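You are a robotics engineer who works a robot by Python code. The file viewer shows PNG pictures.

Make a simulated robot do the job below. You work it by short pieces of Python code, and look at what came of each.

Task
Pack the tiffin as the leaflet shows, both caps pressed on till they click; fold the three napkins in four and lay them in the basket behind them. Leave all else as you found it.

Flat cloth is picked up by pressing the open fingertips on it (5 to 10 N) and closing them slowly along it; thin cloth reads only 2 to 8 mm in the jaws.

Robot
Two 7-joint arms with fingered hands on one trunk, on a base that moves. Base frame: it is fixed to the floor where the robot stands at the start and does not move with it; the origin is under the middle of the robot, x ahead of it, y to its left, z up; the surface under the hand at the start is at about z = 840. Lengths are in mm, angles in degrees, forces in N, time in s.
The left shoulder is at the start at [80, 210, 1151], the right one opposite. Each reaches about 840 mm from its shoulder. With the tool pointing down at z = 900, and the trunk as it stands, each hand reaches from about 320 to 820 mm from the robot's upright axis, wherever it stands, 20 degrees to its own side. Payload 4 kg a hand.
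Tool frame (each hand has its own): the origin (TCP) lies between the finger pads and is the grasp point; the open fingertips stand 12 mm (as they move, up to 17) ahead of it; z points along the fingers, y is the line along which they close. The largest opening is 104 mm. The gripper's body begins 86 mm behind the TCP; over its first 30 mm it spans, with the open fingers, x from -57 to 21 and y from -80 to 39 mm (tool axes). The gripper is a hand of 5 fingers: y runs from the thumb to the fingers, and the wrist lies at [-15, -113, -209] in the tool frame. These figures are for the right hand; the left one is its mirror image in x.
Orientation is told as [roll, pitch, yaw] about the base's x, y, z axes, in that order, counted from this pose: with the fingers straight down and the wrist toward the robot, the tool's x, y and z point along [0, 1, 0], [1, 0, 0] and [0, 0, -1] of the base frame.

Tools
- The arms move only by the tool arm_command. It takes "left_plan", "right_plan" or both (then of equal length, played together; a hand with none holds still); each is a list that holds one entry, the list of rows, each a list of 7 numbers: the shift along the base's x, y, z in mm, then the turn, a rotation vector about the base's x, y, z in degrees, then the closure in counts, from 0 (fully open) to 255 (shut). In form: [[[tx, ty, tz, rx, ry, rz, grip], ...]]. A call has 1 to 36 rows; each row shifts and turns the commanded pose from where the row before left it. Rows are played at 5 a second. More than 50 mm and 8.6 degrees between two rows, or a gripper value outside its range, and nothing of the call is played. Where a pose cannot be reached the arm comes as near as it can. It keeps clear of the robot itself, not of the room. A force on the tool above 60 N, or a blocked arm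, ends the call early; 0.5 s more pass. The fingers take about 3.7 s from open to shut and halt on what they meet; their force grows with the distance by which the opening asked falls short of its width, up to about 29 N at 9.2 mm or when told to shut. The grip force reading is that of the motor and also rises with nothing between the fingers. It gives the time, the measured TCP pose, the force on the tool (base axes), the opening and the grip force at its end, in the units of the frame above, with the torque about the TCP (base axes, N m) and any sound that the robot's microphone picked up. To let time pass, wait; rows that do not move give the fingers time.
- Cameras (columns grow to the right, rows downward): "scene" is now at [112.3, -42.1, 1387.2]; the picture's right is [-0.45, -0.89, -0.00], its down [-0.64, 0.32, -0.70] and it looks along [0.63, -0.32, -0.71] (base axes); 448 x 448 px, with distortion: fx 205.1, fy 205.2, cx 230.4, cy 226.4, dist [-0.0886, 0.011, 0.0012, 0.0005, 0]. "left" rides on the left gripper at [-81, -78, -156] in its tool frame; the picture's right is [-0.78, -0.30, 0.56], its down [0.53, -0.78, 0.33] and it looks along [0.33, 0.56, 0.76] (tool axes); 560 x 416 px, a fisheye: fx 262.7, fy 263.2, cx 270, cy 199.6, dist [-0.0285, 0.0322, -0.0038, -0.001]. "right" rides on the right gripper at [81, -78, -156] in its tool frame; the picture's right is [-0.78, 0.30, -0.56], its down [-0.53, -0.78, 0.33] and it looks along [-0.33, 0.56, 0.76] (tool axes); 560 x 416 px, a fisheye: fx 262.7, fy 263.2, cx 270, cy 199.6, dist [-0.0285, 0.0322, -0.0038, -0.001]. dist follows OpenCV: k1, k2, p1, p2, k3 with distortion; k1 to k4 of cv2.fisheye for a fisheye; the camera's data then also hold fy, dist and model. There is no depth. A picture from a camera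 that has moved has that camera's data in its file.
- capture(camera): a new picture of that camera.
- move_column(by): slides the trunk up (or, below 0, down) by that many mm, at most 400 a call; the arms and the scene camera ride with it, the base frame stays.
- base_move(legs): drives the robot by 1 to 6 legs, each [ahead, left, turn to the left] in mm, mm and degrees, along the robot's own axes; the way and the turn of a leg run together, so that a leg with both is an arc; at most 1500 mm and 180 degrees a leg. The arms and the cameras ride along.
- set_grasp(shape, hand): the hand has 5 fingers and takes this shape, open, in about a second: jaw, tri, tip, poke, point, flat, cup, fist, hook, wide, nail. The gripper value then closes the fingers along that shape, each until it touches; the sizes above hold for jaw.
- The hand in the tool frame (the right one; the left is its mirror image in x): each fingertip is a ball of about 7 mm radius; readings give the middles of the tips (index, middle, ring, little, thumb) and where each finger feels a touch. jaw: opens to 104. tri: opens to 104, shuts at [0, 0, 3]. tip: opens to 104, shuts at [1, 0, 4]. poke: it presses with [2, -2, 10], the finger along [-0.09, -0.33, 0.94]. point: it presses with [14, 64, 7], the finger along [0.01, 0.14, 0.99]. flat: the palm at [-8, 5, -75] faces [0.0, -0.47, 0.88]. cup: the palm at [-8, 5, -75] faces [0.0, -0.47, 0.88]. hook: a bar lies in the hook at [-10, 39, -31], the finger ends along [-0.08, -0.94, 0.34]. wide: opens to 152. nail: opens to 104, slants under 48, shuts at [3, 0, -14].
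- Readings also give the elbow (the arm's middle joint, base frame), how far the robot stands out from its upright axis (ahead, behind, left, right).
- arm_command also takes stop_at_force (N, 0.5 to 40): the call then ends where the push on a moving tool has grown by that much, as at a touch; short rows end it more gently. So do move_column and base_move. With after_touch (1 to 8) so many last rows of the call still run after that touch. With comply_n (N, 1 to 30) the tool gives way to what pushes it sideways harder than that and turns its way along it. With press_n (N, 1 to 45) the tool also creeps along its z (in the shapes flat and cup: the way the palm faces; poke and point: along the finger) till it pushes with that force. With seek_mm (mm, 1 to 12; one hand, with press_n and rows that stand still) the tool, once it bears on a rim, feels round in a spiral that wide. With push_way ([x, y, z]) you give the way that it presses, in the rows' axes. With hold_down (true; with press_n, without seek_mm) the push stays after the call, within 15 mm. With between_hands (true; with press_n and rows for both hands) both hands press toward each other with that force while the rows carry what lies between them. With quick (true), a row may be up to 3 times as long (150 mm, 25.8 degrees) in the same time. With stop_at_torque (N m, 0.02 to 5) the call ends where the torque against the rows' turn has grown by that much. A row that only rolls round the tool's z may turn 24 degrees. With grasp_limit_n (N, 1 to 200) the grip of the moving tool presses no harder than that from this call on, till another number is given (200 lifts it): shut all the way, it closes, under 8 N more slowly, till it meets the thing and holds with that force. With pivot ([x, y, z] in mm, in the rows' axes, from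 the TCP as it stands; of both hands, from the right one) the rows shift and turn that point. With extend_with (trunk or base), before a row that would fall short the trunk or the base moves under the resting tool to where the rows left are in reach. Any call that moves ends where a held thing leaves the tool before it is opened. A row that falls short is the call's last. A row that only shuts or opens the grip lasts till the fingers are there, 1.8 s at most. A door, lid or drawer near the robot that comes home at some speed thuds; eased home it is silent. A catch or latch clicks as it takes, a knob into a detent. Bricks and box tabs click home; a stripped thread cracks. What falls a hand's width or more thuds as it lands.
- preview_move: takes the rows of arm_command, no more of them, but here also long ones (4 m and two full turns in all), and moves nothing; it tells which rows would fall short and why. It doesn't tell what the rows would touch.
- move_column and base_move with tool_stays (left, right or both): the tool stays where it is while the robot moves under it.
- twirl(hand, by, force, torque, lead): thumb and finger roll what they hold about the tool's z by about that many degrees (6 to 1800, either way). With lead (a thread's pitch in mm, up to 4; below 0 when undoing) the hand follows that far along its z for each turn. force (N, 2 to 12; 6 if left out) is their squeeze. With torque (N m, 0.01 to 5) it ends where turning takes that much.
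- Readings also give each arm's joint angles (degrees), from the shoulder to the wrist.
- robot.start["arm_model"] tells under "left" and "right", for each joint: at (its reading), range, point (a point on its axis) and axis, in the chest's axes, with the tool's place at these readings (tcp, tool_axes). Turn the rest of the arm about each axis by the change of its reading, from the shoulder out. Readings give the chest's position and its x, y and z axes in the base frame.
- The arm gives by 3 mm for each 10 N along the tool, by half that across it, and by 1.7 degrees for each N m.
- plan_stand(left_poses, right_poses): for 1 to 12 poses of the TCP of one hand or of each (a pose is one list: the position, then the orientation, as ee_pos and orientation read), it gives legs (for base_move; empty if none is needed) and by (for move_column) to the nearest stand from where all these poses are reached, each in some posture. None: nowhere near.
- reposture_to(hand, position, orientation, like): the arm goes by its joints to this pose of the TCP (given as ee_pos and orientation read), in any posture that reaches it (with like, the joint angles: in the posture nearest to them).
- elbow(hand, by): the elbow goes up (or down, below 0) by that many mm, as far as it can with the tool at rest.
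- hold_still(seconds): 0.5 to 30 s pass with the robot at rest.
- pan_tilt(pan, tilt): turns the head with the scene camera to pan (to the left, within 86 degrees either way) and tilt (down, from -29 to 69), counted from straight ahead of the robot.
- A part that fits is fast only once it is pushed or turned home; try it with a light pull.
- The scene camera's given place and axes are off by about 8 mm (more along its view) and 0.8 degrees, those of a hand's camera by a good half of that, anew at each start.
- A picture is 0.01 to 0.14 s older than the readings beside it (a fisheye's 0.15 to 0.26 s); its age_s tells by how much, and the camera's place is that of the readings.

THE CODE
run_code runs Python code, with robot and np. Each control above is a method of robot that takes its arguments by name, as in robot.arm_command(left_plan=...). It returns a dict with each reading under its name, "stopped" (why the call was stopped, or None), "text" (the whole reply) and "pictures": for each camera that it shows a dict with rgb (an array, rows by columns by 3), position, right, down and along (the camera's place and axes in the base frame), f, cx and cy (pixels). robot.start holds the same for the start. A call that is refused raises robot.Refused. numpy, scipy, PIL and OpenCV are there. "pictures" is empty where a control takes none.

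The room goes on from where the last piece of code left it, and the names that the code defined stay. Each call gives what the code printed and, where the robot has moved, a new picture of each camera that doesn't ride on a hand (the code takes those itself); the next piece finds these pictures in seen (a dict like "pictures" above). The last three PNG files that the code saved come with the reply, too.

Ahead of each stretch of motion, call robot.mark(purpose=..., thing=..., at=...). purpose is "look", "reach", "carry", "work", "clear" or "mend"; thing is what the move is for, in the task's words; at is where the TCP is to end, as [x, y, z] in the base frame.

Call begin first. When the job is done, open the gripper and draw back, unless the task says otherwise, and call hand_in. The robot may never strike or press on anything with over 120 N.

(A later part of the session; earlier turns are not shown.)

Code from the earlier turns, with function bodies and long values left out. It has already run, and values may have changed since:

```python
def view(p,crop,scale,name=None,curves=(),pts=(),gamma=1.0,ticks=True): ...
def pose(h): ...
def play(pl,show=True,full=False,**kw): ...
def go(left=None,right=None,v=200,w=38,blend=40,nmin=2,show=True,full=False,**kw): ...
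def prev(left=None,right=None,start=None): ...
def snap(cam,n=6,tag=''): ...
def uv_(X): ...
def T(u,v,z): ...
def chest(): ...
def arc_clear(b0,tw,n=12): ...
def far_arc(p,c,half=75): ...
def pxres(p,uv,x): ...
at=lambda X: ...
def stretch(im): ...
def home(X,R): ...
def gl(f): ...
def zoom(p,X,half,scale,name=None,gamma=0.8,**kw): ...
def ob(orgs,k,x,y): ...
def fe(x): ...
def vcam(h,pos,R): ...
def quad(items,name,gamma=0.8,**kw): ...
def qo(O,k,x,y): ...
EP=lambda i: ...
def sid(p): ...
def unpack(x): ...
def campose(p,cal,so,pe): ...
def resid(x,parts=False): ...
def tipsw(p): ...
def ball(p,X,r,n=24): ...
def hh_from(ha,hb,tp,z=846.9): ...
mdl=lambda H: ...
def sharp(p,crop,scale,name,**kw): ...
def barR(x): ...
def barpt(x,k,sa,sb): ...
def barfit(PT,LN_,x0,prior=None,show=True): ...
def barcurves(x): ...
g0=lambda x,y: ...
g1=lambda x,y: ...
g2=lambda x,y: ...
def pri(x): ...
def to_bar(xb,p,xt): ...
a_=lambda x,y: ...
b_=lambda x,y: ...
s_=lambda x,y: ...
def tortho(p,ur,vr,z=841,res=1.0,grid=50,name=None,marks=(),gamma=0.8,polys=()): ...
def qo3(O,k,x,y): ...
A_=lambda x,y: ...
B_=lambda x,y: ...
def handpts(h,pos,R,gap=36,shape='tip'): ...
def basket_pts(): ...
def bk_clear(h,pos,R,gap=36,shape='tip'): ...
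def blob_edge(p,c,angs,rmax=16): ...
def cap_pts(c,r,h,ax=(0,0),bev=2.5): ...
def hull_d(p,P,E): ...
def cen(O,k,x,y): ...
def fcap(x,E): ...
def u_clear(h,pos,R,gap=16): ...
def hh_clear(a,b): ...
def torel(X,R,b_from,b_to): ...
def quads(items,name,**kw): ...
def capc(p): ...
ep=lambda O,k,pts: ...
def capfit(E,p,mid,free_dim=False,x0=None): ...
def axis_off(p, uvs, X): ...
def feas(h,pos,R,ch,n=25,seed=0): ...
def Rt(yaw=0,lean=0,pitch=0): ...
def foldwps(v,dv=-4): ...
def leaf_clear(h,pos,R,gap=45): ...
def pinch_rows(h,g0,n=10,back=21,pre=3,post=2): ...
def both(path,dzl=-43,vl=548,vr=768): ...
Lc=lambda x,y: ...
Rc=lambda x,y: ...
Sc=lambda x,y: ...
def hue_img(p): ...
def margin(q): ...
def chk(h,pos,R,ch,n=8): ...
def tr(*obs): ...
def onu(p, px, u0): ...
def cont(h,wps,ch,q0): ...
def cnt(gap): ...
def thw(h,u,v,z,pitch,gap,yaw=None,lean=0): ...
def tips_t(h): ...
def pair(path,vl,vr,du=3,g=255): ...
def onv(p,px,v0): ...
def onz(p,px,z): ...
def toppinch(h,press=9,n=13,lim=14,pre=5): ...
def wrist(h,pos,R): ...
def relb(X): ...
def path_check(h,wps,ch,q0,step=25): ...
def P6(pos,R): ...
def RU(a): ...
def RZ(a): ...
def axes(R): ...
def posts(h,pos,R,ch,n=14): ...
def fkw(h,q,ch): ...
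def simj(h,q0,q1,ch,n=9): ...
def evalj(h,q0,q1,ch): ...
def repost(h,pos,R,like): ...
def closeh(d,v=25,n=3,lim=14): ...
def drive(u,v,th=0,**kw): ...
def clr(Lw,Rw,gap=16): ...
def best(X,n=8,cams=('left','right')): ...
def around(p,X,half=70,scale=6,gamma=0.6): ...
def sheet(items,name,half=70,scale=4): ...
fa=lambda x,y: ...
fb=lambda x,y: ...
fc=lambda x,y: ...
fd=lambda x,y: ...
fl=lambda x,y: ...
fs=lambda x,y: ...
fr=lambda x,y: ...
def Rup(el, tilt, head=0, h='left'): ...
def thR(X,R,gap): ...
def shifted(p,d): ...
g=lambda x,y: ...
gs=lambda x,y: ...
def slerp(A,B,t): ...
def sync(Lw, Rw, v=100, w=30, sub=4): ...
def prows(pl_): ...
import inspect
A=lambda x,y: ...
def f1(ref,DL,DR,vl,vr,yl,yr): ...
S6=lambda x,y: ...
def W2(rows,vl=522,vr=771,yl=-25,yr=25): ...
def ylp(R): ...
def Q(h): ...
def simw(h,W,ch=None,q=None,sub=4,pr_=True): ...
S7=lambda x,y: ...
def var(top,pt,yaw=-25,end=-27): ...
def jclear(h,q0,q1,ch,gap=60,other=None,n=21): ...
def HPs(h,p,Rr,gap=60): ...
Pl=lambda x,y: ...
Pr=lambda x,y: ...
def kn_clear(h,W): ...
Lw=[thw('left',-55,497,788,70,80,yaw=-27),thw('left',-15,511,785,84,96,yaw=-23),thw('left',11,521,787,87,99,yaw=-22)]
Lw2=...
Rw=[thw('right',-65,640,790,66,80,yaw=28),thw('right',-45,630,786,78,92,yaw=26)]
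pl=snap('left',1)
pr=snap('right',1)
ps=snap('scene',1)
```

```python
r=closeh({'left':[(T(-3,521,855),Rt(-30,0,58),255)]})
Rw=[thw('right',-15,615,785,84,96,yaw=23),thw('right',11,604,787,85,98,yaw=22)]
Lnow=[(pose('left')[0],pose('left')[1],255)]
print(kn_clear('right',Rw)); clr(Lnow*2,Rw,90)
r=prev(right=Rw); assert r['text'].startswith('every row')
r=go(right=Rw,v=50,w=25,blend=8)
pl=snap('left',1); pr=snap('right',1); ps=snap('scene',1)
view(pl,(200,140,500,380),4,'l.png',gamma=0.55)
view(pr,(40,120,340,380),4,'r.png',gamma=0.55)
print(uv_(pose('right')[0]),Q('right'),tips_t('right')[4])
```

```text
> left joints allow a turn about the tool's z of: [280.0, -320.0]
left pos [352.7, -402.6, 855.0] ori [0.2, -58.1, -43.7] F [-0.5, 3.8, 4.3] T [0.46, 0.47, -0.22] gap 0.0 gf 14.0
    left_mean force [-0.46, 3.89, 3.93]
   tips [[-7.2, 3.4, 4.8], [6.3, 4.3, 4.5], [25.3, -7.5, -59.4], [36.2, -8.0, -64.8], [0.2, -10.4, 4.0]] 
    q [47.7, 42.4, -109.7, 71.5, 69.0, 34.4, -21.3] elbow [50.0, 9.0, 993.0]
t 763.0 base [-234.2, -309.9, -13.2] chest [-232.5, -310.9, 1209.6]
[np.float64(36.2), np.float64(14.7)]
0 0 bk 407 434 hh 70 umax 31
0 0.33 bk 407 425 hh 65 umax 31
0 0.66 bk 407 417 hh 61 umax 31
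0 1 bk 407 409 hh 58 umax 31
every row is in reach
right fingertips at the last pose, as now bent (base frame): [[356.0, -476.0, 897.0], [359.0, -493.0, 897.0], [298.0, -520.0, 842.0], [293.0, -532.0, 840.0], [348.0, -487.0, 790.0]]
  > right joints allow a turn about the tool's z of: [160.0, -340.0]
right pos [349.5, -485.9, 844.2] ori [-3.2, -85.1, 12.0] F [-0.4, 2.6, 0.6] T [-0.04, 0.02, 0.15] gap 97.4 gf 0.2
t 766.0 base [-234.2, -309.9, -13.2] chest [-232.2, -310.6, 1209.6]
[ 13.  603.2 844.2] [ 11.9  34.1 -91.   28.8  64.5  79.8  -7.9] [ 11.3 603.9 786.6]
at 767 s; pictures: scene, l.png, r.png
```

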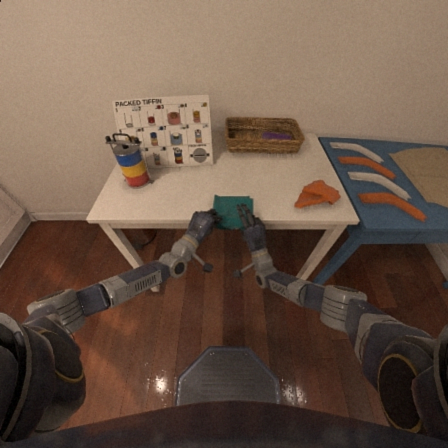

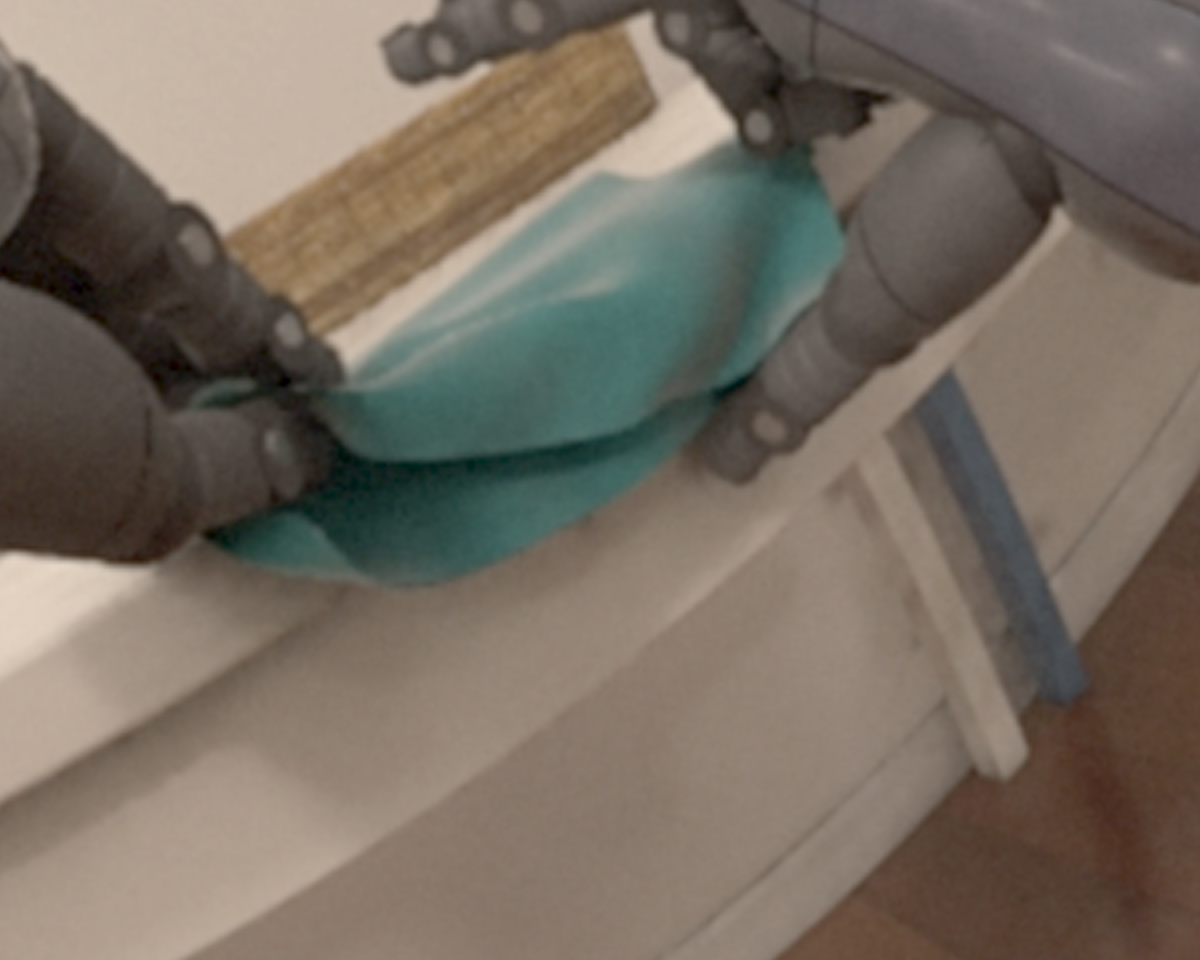

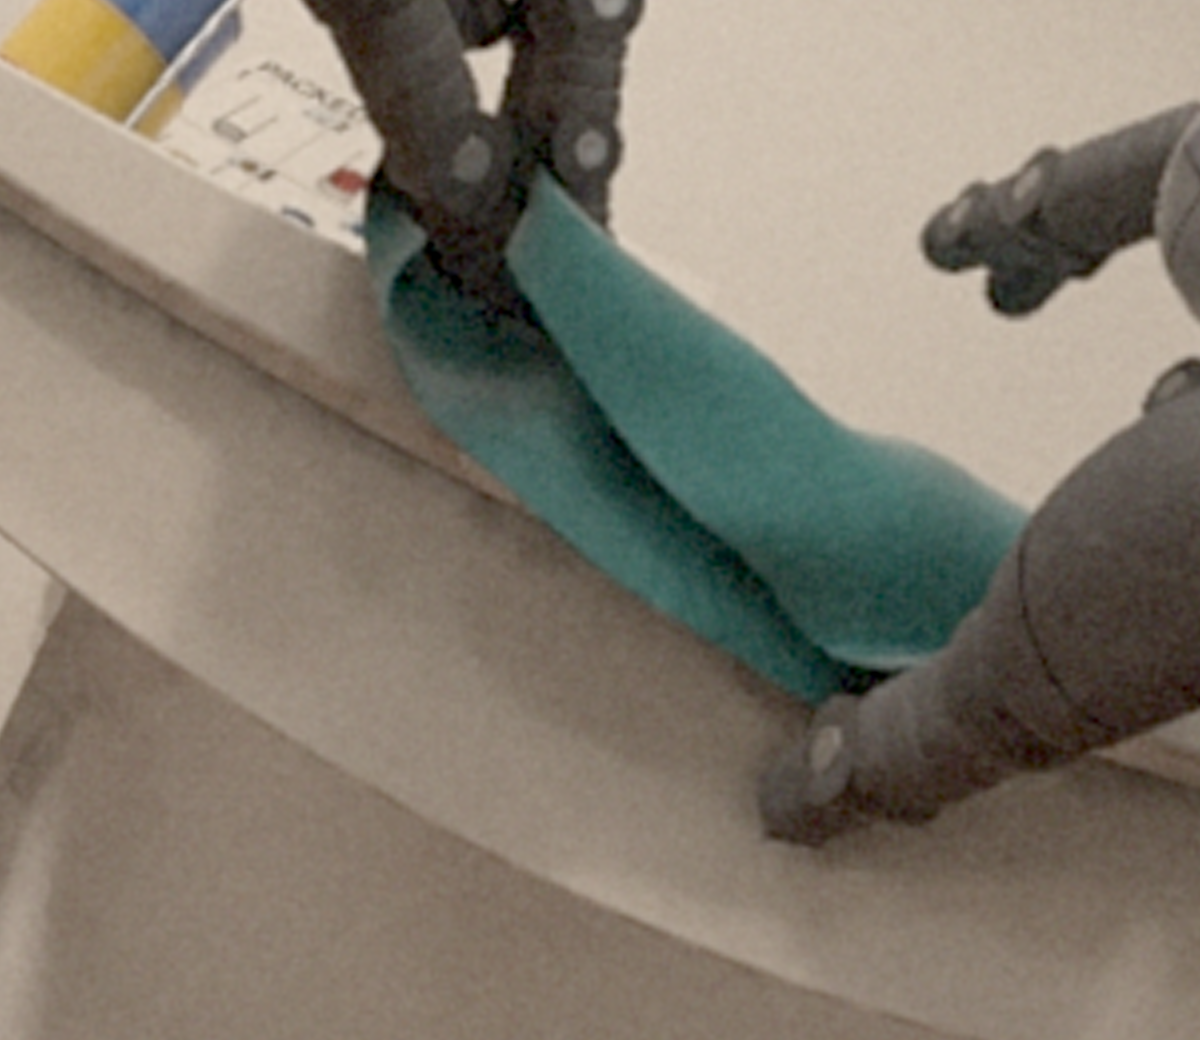

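```python
Pl=lambda x,y:(200+x/4,140+y/4); Pr=lambda x,y:(40+x/4,120+y/4)
hl=[(400,586),(460,577),(520,553),(580,520),(640,480),(690,440),(715,408)]
hr=[(400,372),(440,432),(520,503),(600,566),(680,620),(750,668),(815,704)]
def curve3(p1,c1,p2,c2,us=np.arange(-40,15,1.)):
    from scipy.interpolate import interp1d
    c2=np.array(c2,float); t=np.linspace(0,len(c2)-1,200); C=np.c_[np.interp(t,range(len(c2)),c2[:,0]),np.interp(t,range(len(c2)),c2[:,1])]
    out=[]
    for px in c1:
        bst=None
        for c in C[::3]:
            X,res=tr((p1,px),(p2,tuple(c)))
            e=sum(np.linalg.norm(x) for x in res)
            if bst is None or e<bst[0]: bst=(e,X)
        out.append((np.round(bst[1]),round(bst[0],1)))
    return out
for o in curve3(pl,[Pl(*p) for p in hl],pr,[Pr(*p) for p in hr]): print(o)
view(pl,(340,200,430,280),10,'l.png',gamma=0.5)
view(pr,(200,240,310,340),9,'r.png',gamma=0.5)
```

```text
(array([-20., 523., 818.]), np.float64(3.8))
(array([-32., 530., 816.]), np.float64(0.0))
(array([-27., 541., 811.]), np.float64(0.4))
(array([-24., 554., 808.]), np.float64(0.4))
(array([-19., 570., 806.]), np.float64(0.2))
(array([-14., 584., 804.]), np.float64(0.3))
(array([ -6., 597., 803.]), np.float64(0.2))
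at 767 s; pictures: l.png, r.png
```

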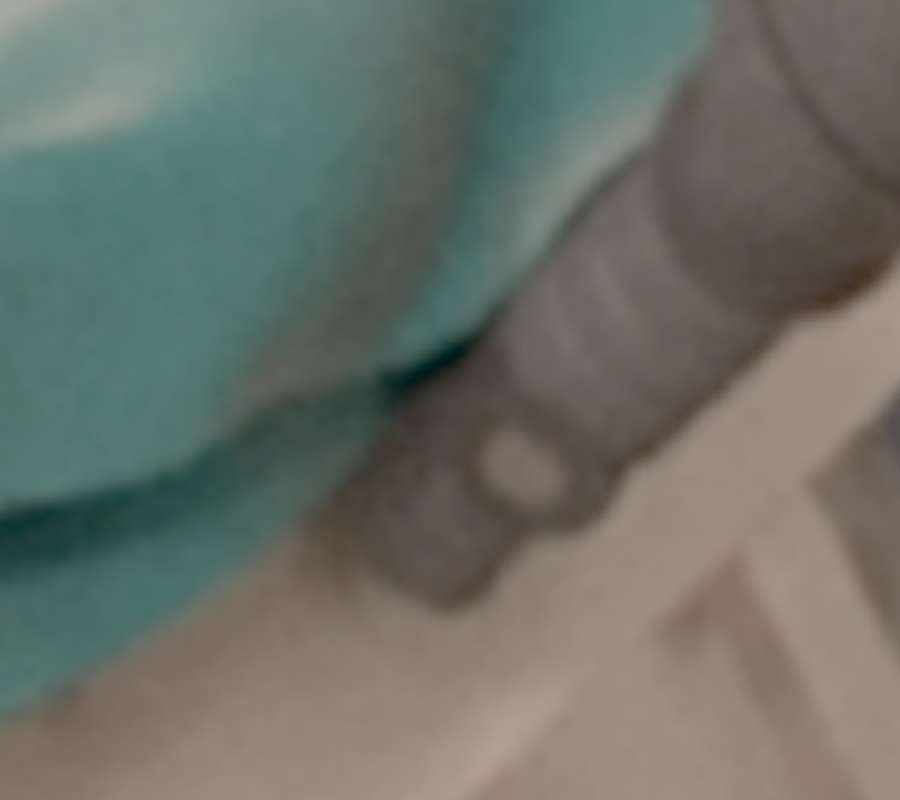

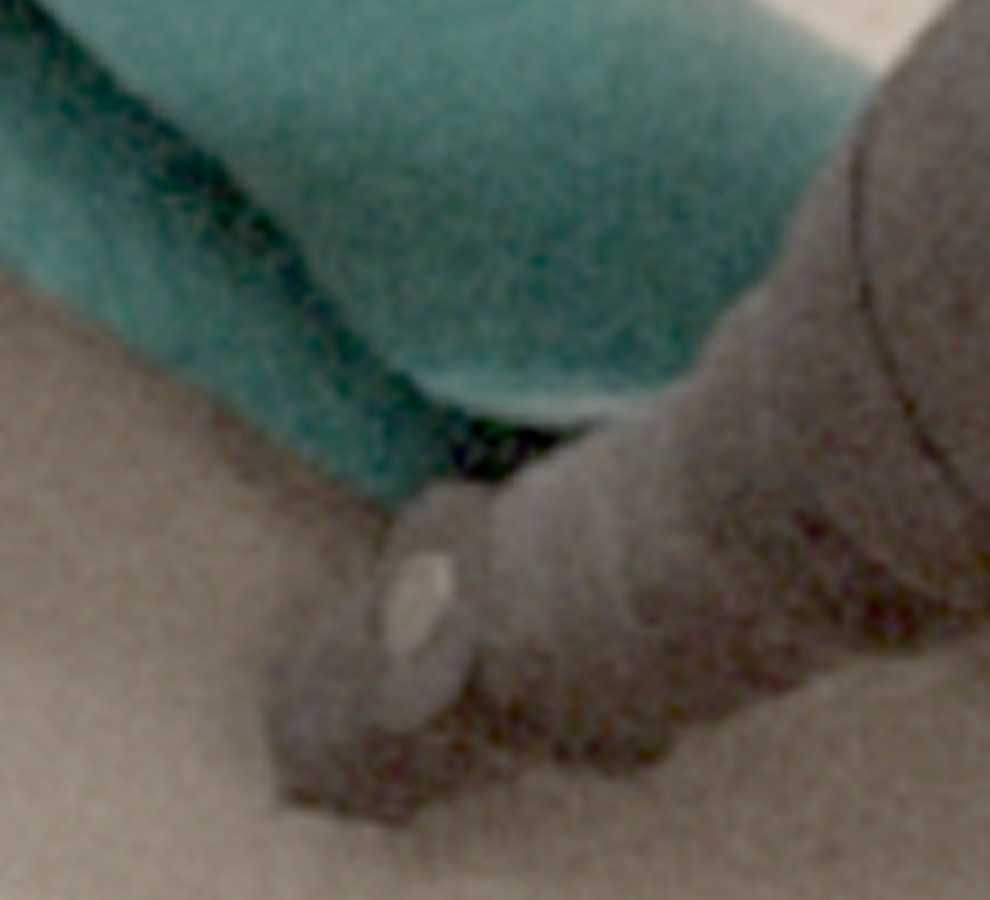

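```python
Rw=[thw('right',5,590,789,85,88,yaw=26),thw('right',-1,582,800,82,68,yaw=30),thw('right',-4,581,814,76,56,yaw=32),thw('right',-5,587,828,69,47,yaw=32),thw('right',-6,601,838,63,42,yaw=31)]
print(kn_clear('right',Rw)); clr(Lnow*5,Rw,50)
r=prev(right=Rw); assert r['text'].startswith('every row')
```

```text
[np.float64(15.9), np.float64(18.5), np.float64(24.1), np.float64(34.9), np.float64(43.9)]
0 0 bk 418 419 hh 43 umax 21
0 0.33 bk 418 420 hh 40 umax 21
0 0.66 bk 418 422 hh 37 umax 21
0 1 bk 418 423 hh 34 umax 21
1 0 bk 418 423 hh 34 umax 21
1 0.33 bk 418 422 hh 32 umax 21
1 0.66 bk 418 421 hh 30 umax 21
1 1 bk 418 420 hh 29 umax 21
2 0 bk 418 420 hh 29 umax 21
2 0.33 bk 418 418 hh 30 umax 21
2 0.66 bk 418 417 hh 31 umax 21
2 1 bk 418 415 hh 32 umax 22
3 0 bk 418 415 hh 32 umax 22
3 0.33 bk 418 414 hh 37 umax 23
3 0.66 bk 418 413 hh 41 umax 24
3 1 bk 418 411 hh 45 umax 26
every row is in reach
right fingertips at the last pose, as now bent (base frame): [[366.0, -459.0, 913.0], [372.0, -476.0, 913.0], [299.0, -516.0, 884.0], [296.0, -529.0, 885.0], [319.0, -483.0, 813.0]]
at 767 s; pictures: scene
```

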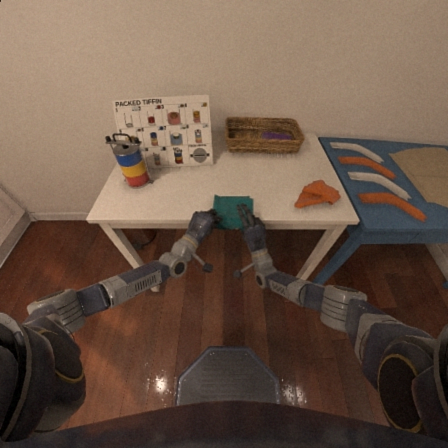

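```python
r=go(right=Rw,v=30,w=20,blend=4)
pl=snap('left',1); pr=snap('right',1); ps=snap('scene',1)
view(pl,(200,140,500,380),4,'l.png',gamma=0.55)
view(pr,(80,120,380,380),4,'r.png',gamma=0.55)
view(ps,(180,170,290,260),8,'s.png',gamma=0.8)
print(uv_(pose('right')[0]),Q('right'),tips_t('right')[4])
```

```text
> right joints allow a turn about the tool's z of: [130.0, -150.0]
right pos [340.8, -476.5, 865.4] ori [0.8, -62.9, 17.0] F [-0.4, 4.0, -1.4] T [0.02, -0.11, -0.3] gap 43.4 gf 0.0
t 770.6 base [-234.2, -309.9, -13.2] chest [-232.3, -311.0, 1210.4]
[  2.4 596.1 865.4] [  43.6   41.4 -107.7   67.7   65.8   40.1  -17.8] [ -8.  601.3 837.7]
at 772 s; pictures: scene, l.png, r.png, s.png
```

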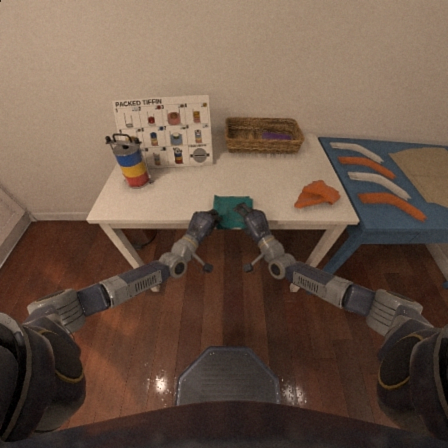

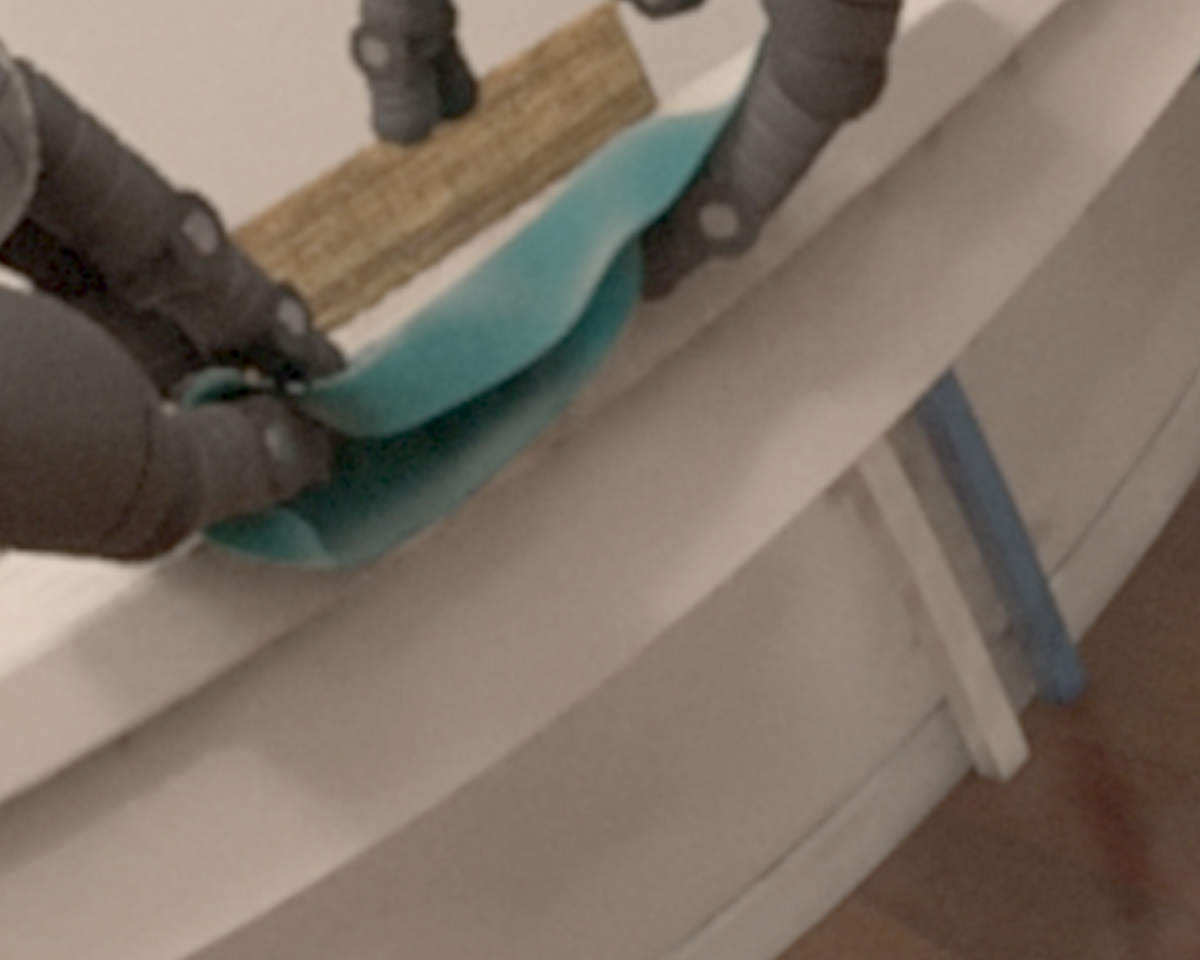

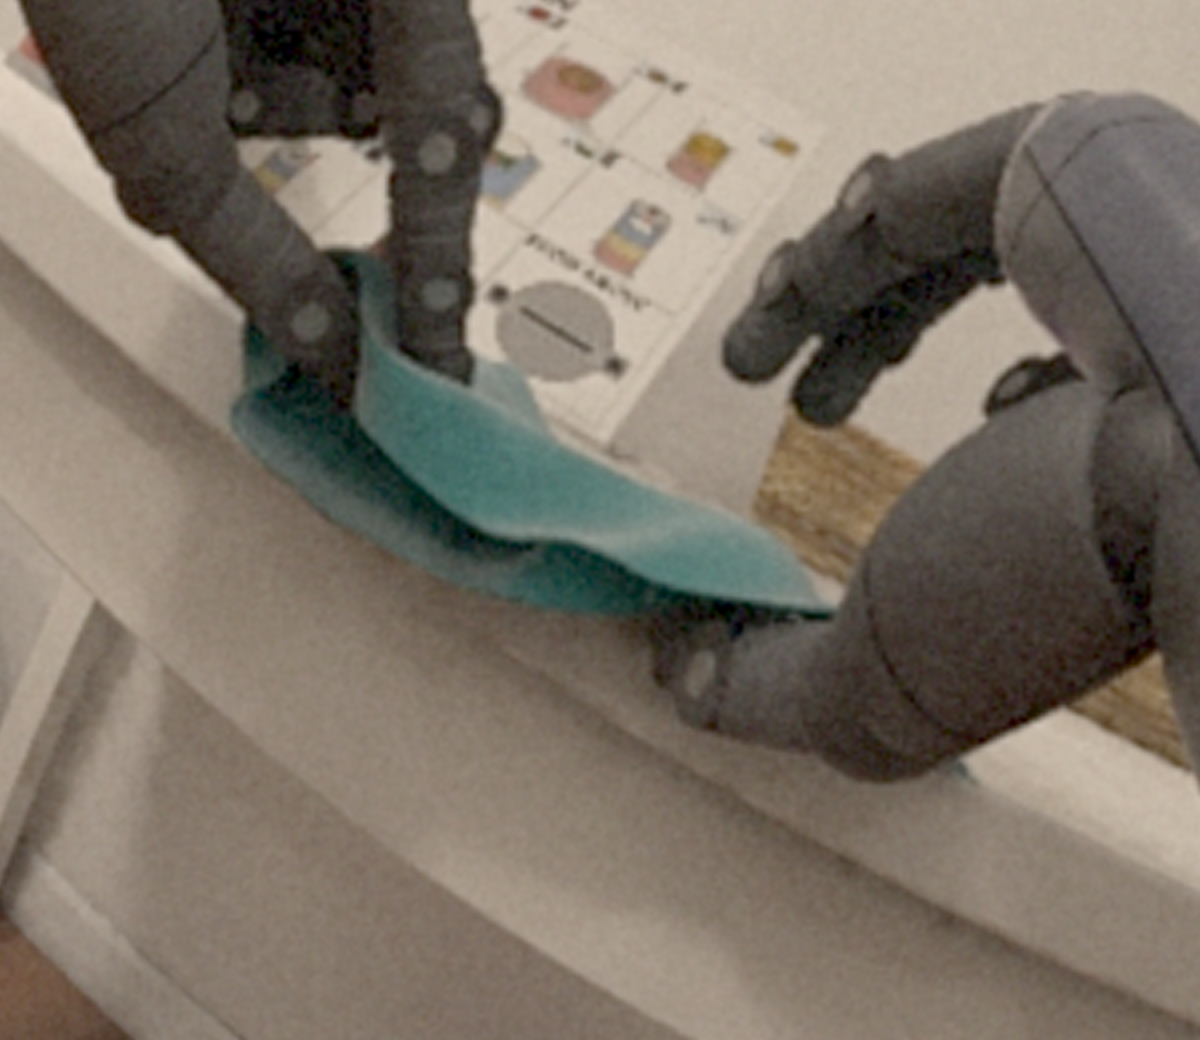

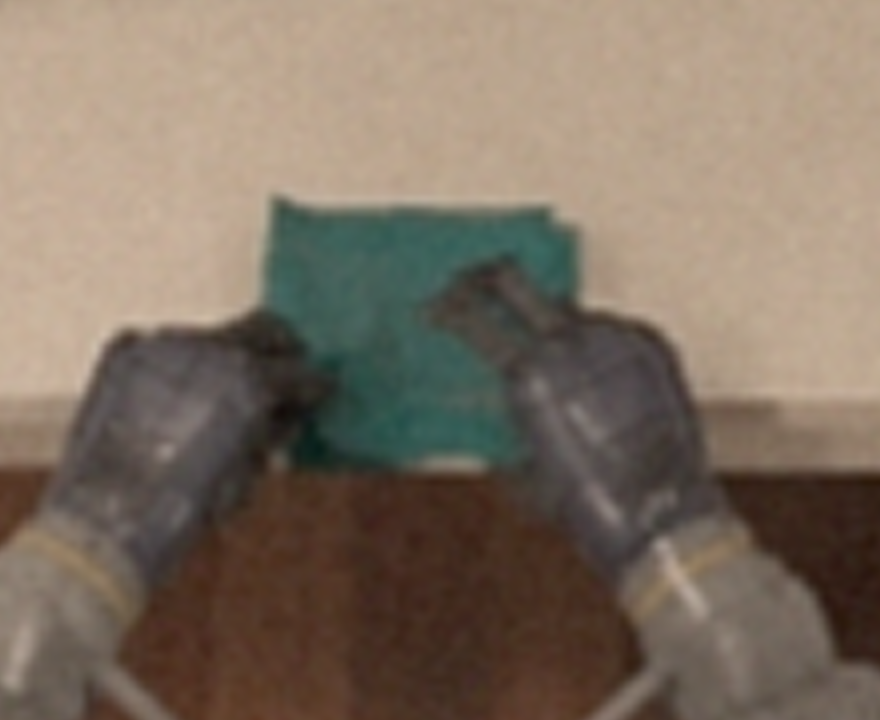

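```python
Rw=[thw('right',-5,604,850,60,36,yaw=31),thw('right',5,607,851,58,26,yaw=30)]
r=go(right=Rw,v=25,w=15,blend=3)
r=closeh({'right':[(T(8,607,856),Rt(30,0,57),255)]})
pl=snap('left',1); pr=snap('right',1); ps=snap('scene',1)
view(pl,(200,140,500,380),4,'l.png',gamma=0.55)
view(pr,(80,120,380,380),4,'r.png',gamma=0.55)
view(ps,(180,170,290,260),8,'s.png',gamma=0.8)
print(uv_(pose('right')[0]),Q('right'),tips_t('right')[4])
```

```text
> right joints allow a turn about the tool's z of: [320.0, -280.0]
right pos [348.7, -485.9, 870.3] ori [-0.1, -58.0, 16.6] F [1.2, 3.8, 1.3] T [-0.21, 0.23, -0.14] gap 27.4 gf 12.7
t 773.6 base [-234.2, -309.9, -13.2] chest [-232.3, -311.0, 1210.4]
  > right joints allow a turn about the tool's z of: [320.0, -280.0]
right pos [343.8, -487.4, 857.1] ori [-0.4, -57.5, 16.8] F [0.6, 2.8, 3.1] T [-0.12, 0.13, -0.12] gap 0.0 gf 14.0
    right_mean force [0.14, 2.6, 3.38]
    right_touch [None, None, None, None, [2.2, -11.9, 12.7]]
   tips [[10.4, 3.5, 5.0], [-9.9, 7.7, 5.6], [-24.8, -6.9, -59.8], [-35.7, -7.4, -66.6], [-1.7, -8.5, 3.4]] 
    q [46.0, 41.2, -105.7, 70.3, 68.4, 31.9, -22.0] elbow [-118.0, -716.0, 988.0]
t 776.4 base [-234.2, -309.9, -13.2] chest [-232.7, -310.7, 1210.4]
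[  7.8 606.  857.1] [  46.    41.2 -105.7   70.3   68.4   31.9  -22. ] [  7.2 608.3 848.1]
at 778 s; pictures: scene, l.png, r.png, s.png
```

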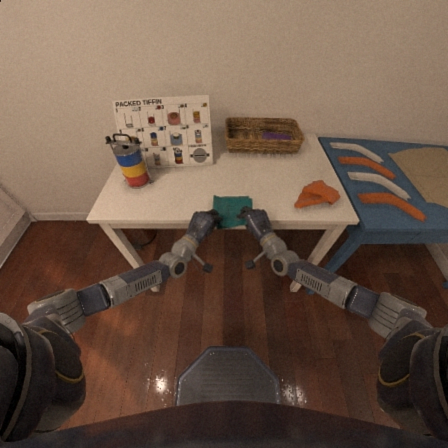

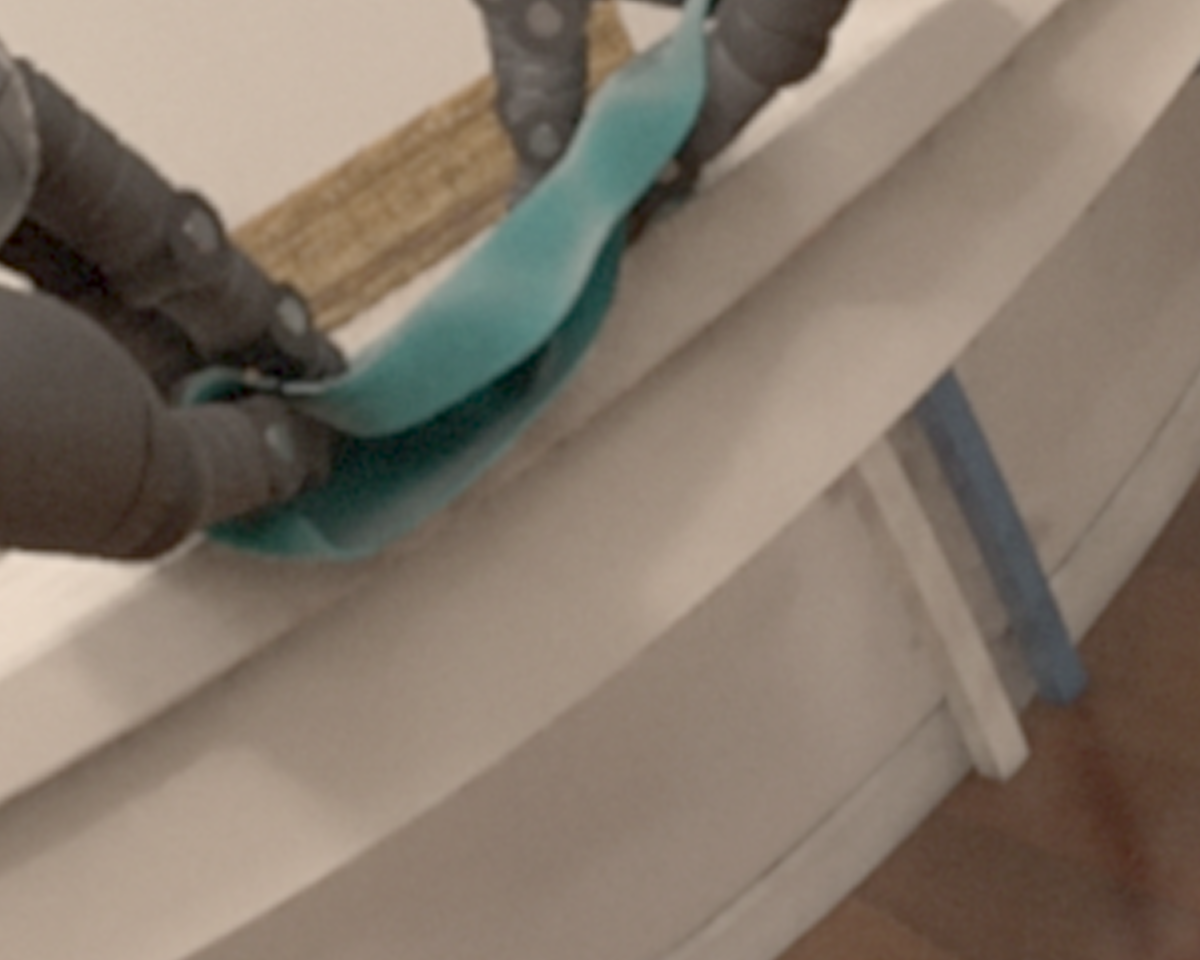

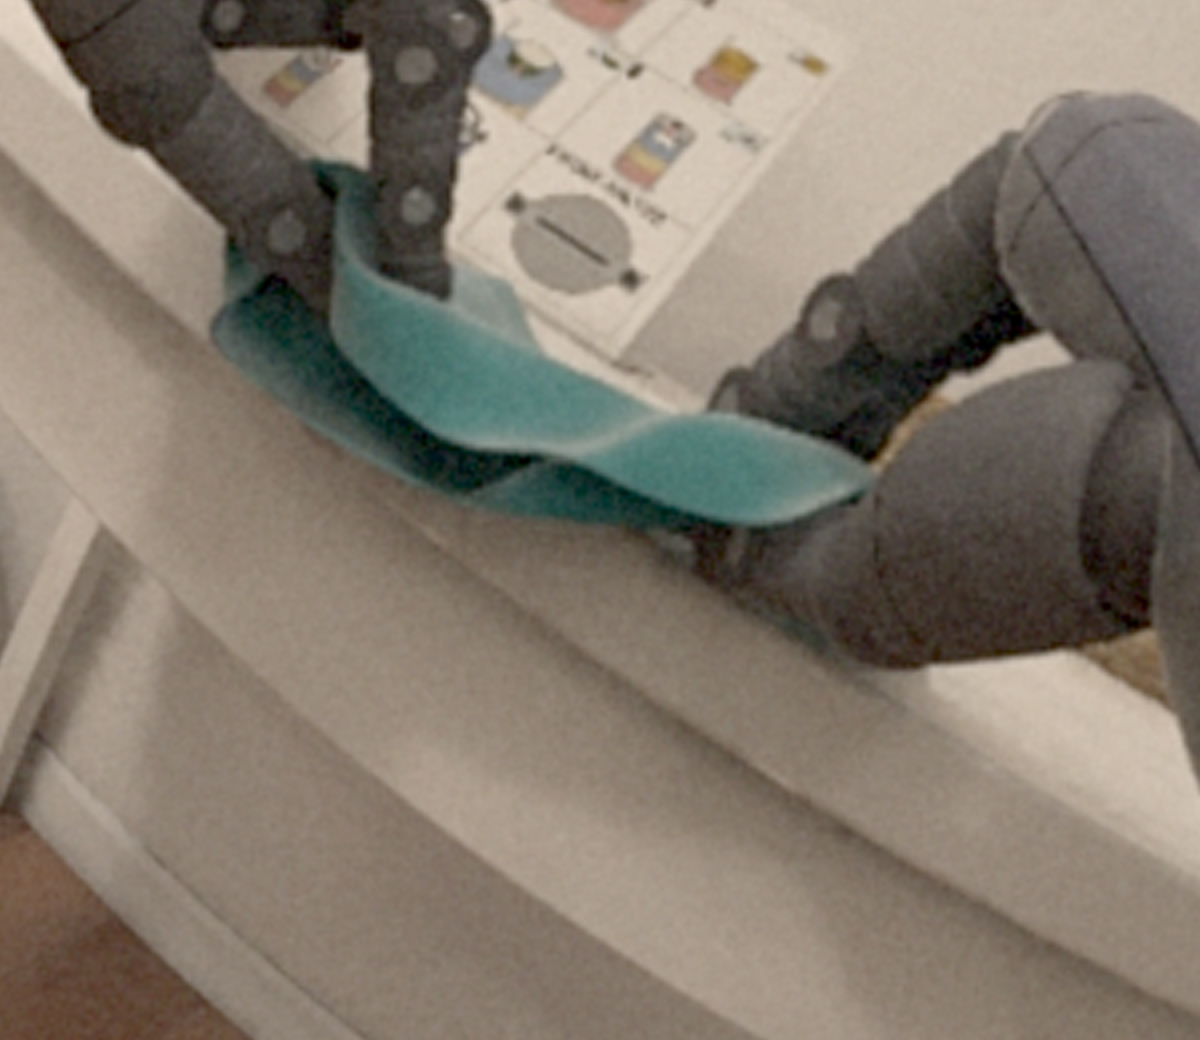

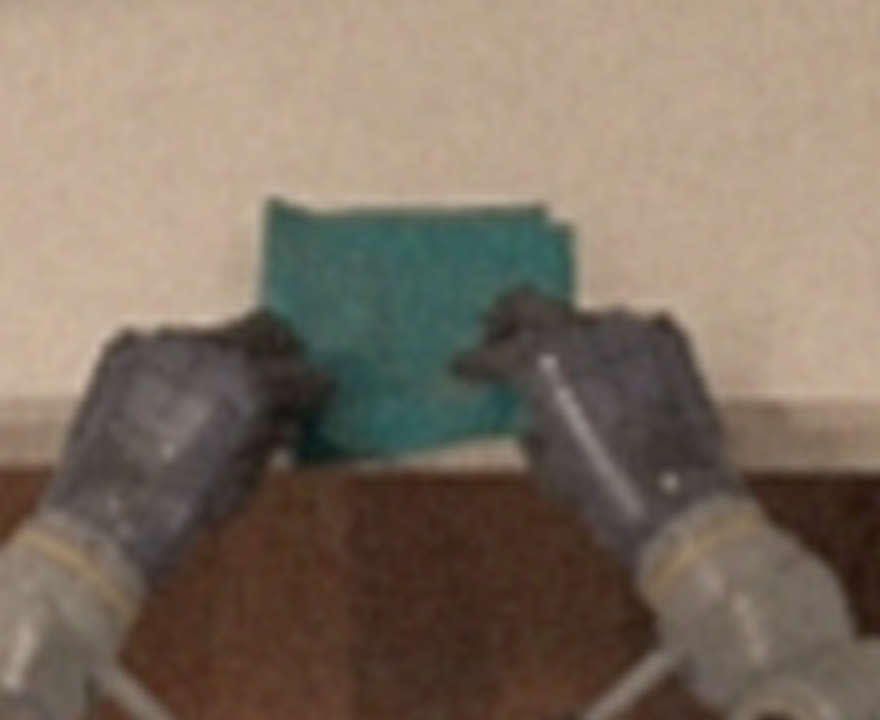

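```python
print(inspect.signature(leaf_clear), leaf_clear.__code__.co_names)
Lw=[(T(4,521,885),Rt(-29,0,56),255),(T(45,521,965),Rt(-26,0,52),255),(T(90,521,1085),Rt(-22,0,46),255)]
Rw=[(T(13,607,883),Rt(31,0,55),255),(T(50,607,958),Rt(34,0,52),255),(T(92,607,1075),Rt(39,0,46),255)]
clr(Lw,Rw,0)
r=prev(left=Lw,right=Rw); assert r['text'].startswith('every row')
robot.mark(purpose="carry",thing="teal napkin (to the basket)",at=[float(x) for x in T(517,620,884)])
r=play(sync(Lw,Rw,v=80,w=20))
pl=snap('left',1); pr=snap('right',1); ps=snap('scene',1)
view(pl,(160,140,500,416),3.5,'l.png',gamma=0.6)
view(pr,(60,140,400,416),3.5,'r.png',gamma=0.6)
view(ps,(170,110,300,240),7,'s.png',gamma=0.8)
print(uv_(pose('left')[0]),Q('left'),uv_(pose('right')[0]),Q('right'))
```

```text
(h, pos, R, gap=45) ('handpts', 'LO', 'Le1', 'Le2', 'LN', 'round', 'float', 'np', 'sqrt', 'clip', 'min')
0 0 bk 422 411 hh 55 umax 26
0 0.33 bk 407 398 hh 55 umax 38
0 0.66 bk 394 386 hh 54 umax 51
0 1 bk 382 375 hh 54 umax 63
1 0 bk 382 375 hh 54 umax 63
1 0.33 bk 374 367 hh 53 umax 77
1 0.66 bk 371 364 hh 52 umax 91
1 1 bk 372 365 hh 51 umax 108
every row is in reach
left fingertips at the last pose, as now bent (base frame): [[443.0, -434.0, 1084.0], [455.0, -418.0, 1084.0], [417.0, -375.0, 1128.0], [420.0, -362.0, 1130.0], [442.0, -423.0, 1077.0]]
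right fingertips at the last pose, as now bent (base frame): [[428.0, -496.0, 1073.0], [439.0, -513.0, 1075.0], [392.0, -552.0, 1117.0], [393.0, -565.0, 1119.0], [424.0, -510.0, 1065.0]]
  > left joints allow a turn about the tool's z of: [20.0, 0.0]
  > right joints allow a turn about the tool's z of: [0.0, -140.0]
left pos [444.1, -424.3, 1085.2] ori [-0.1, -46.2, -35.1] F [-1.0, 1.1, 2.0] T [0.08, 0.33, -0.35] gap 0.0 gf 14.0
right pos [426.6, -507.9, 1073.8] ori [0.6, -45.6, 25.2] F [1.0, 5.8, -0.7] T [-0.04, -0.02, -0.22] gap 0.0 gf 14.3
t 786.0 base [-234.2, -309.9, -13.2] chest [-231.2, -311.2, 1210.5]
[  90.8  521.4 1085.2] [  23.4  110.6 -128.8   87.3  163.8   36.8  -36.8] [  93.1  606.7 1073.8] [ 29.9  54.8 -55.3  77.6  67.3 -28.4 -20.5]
at 788 s; pictures: scene, l.png, r.png, s.png
```

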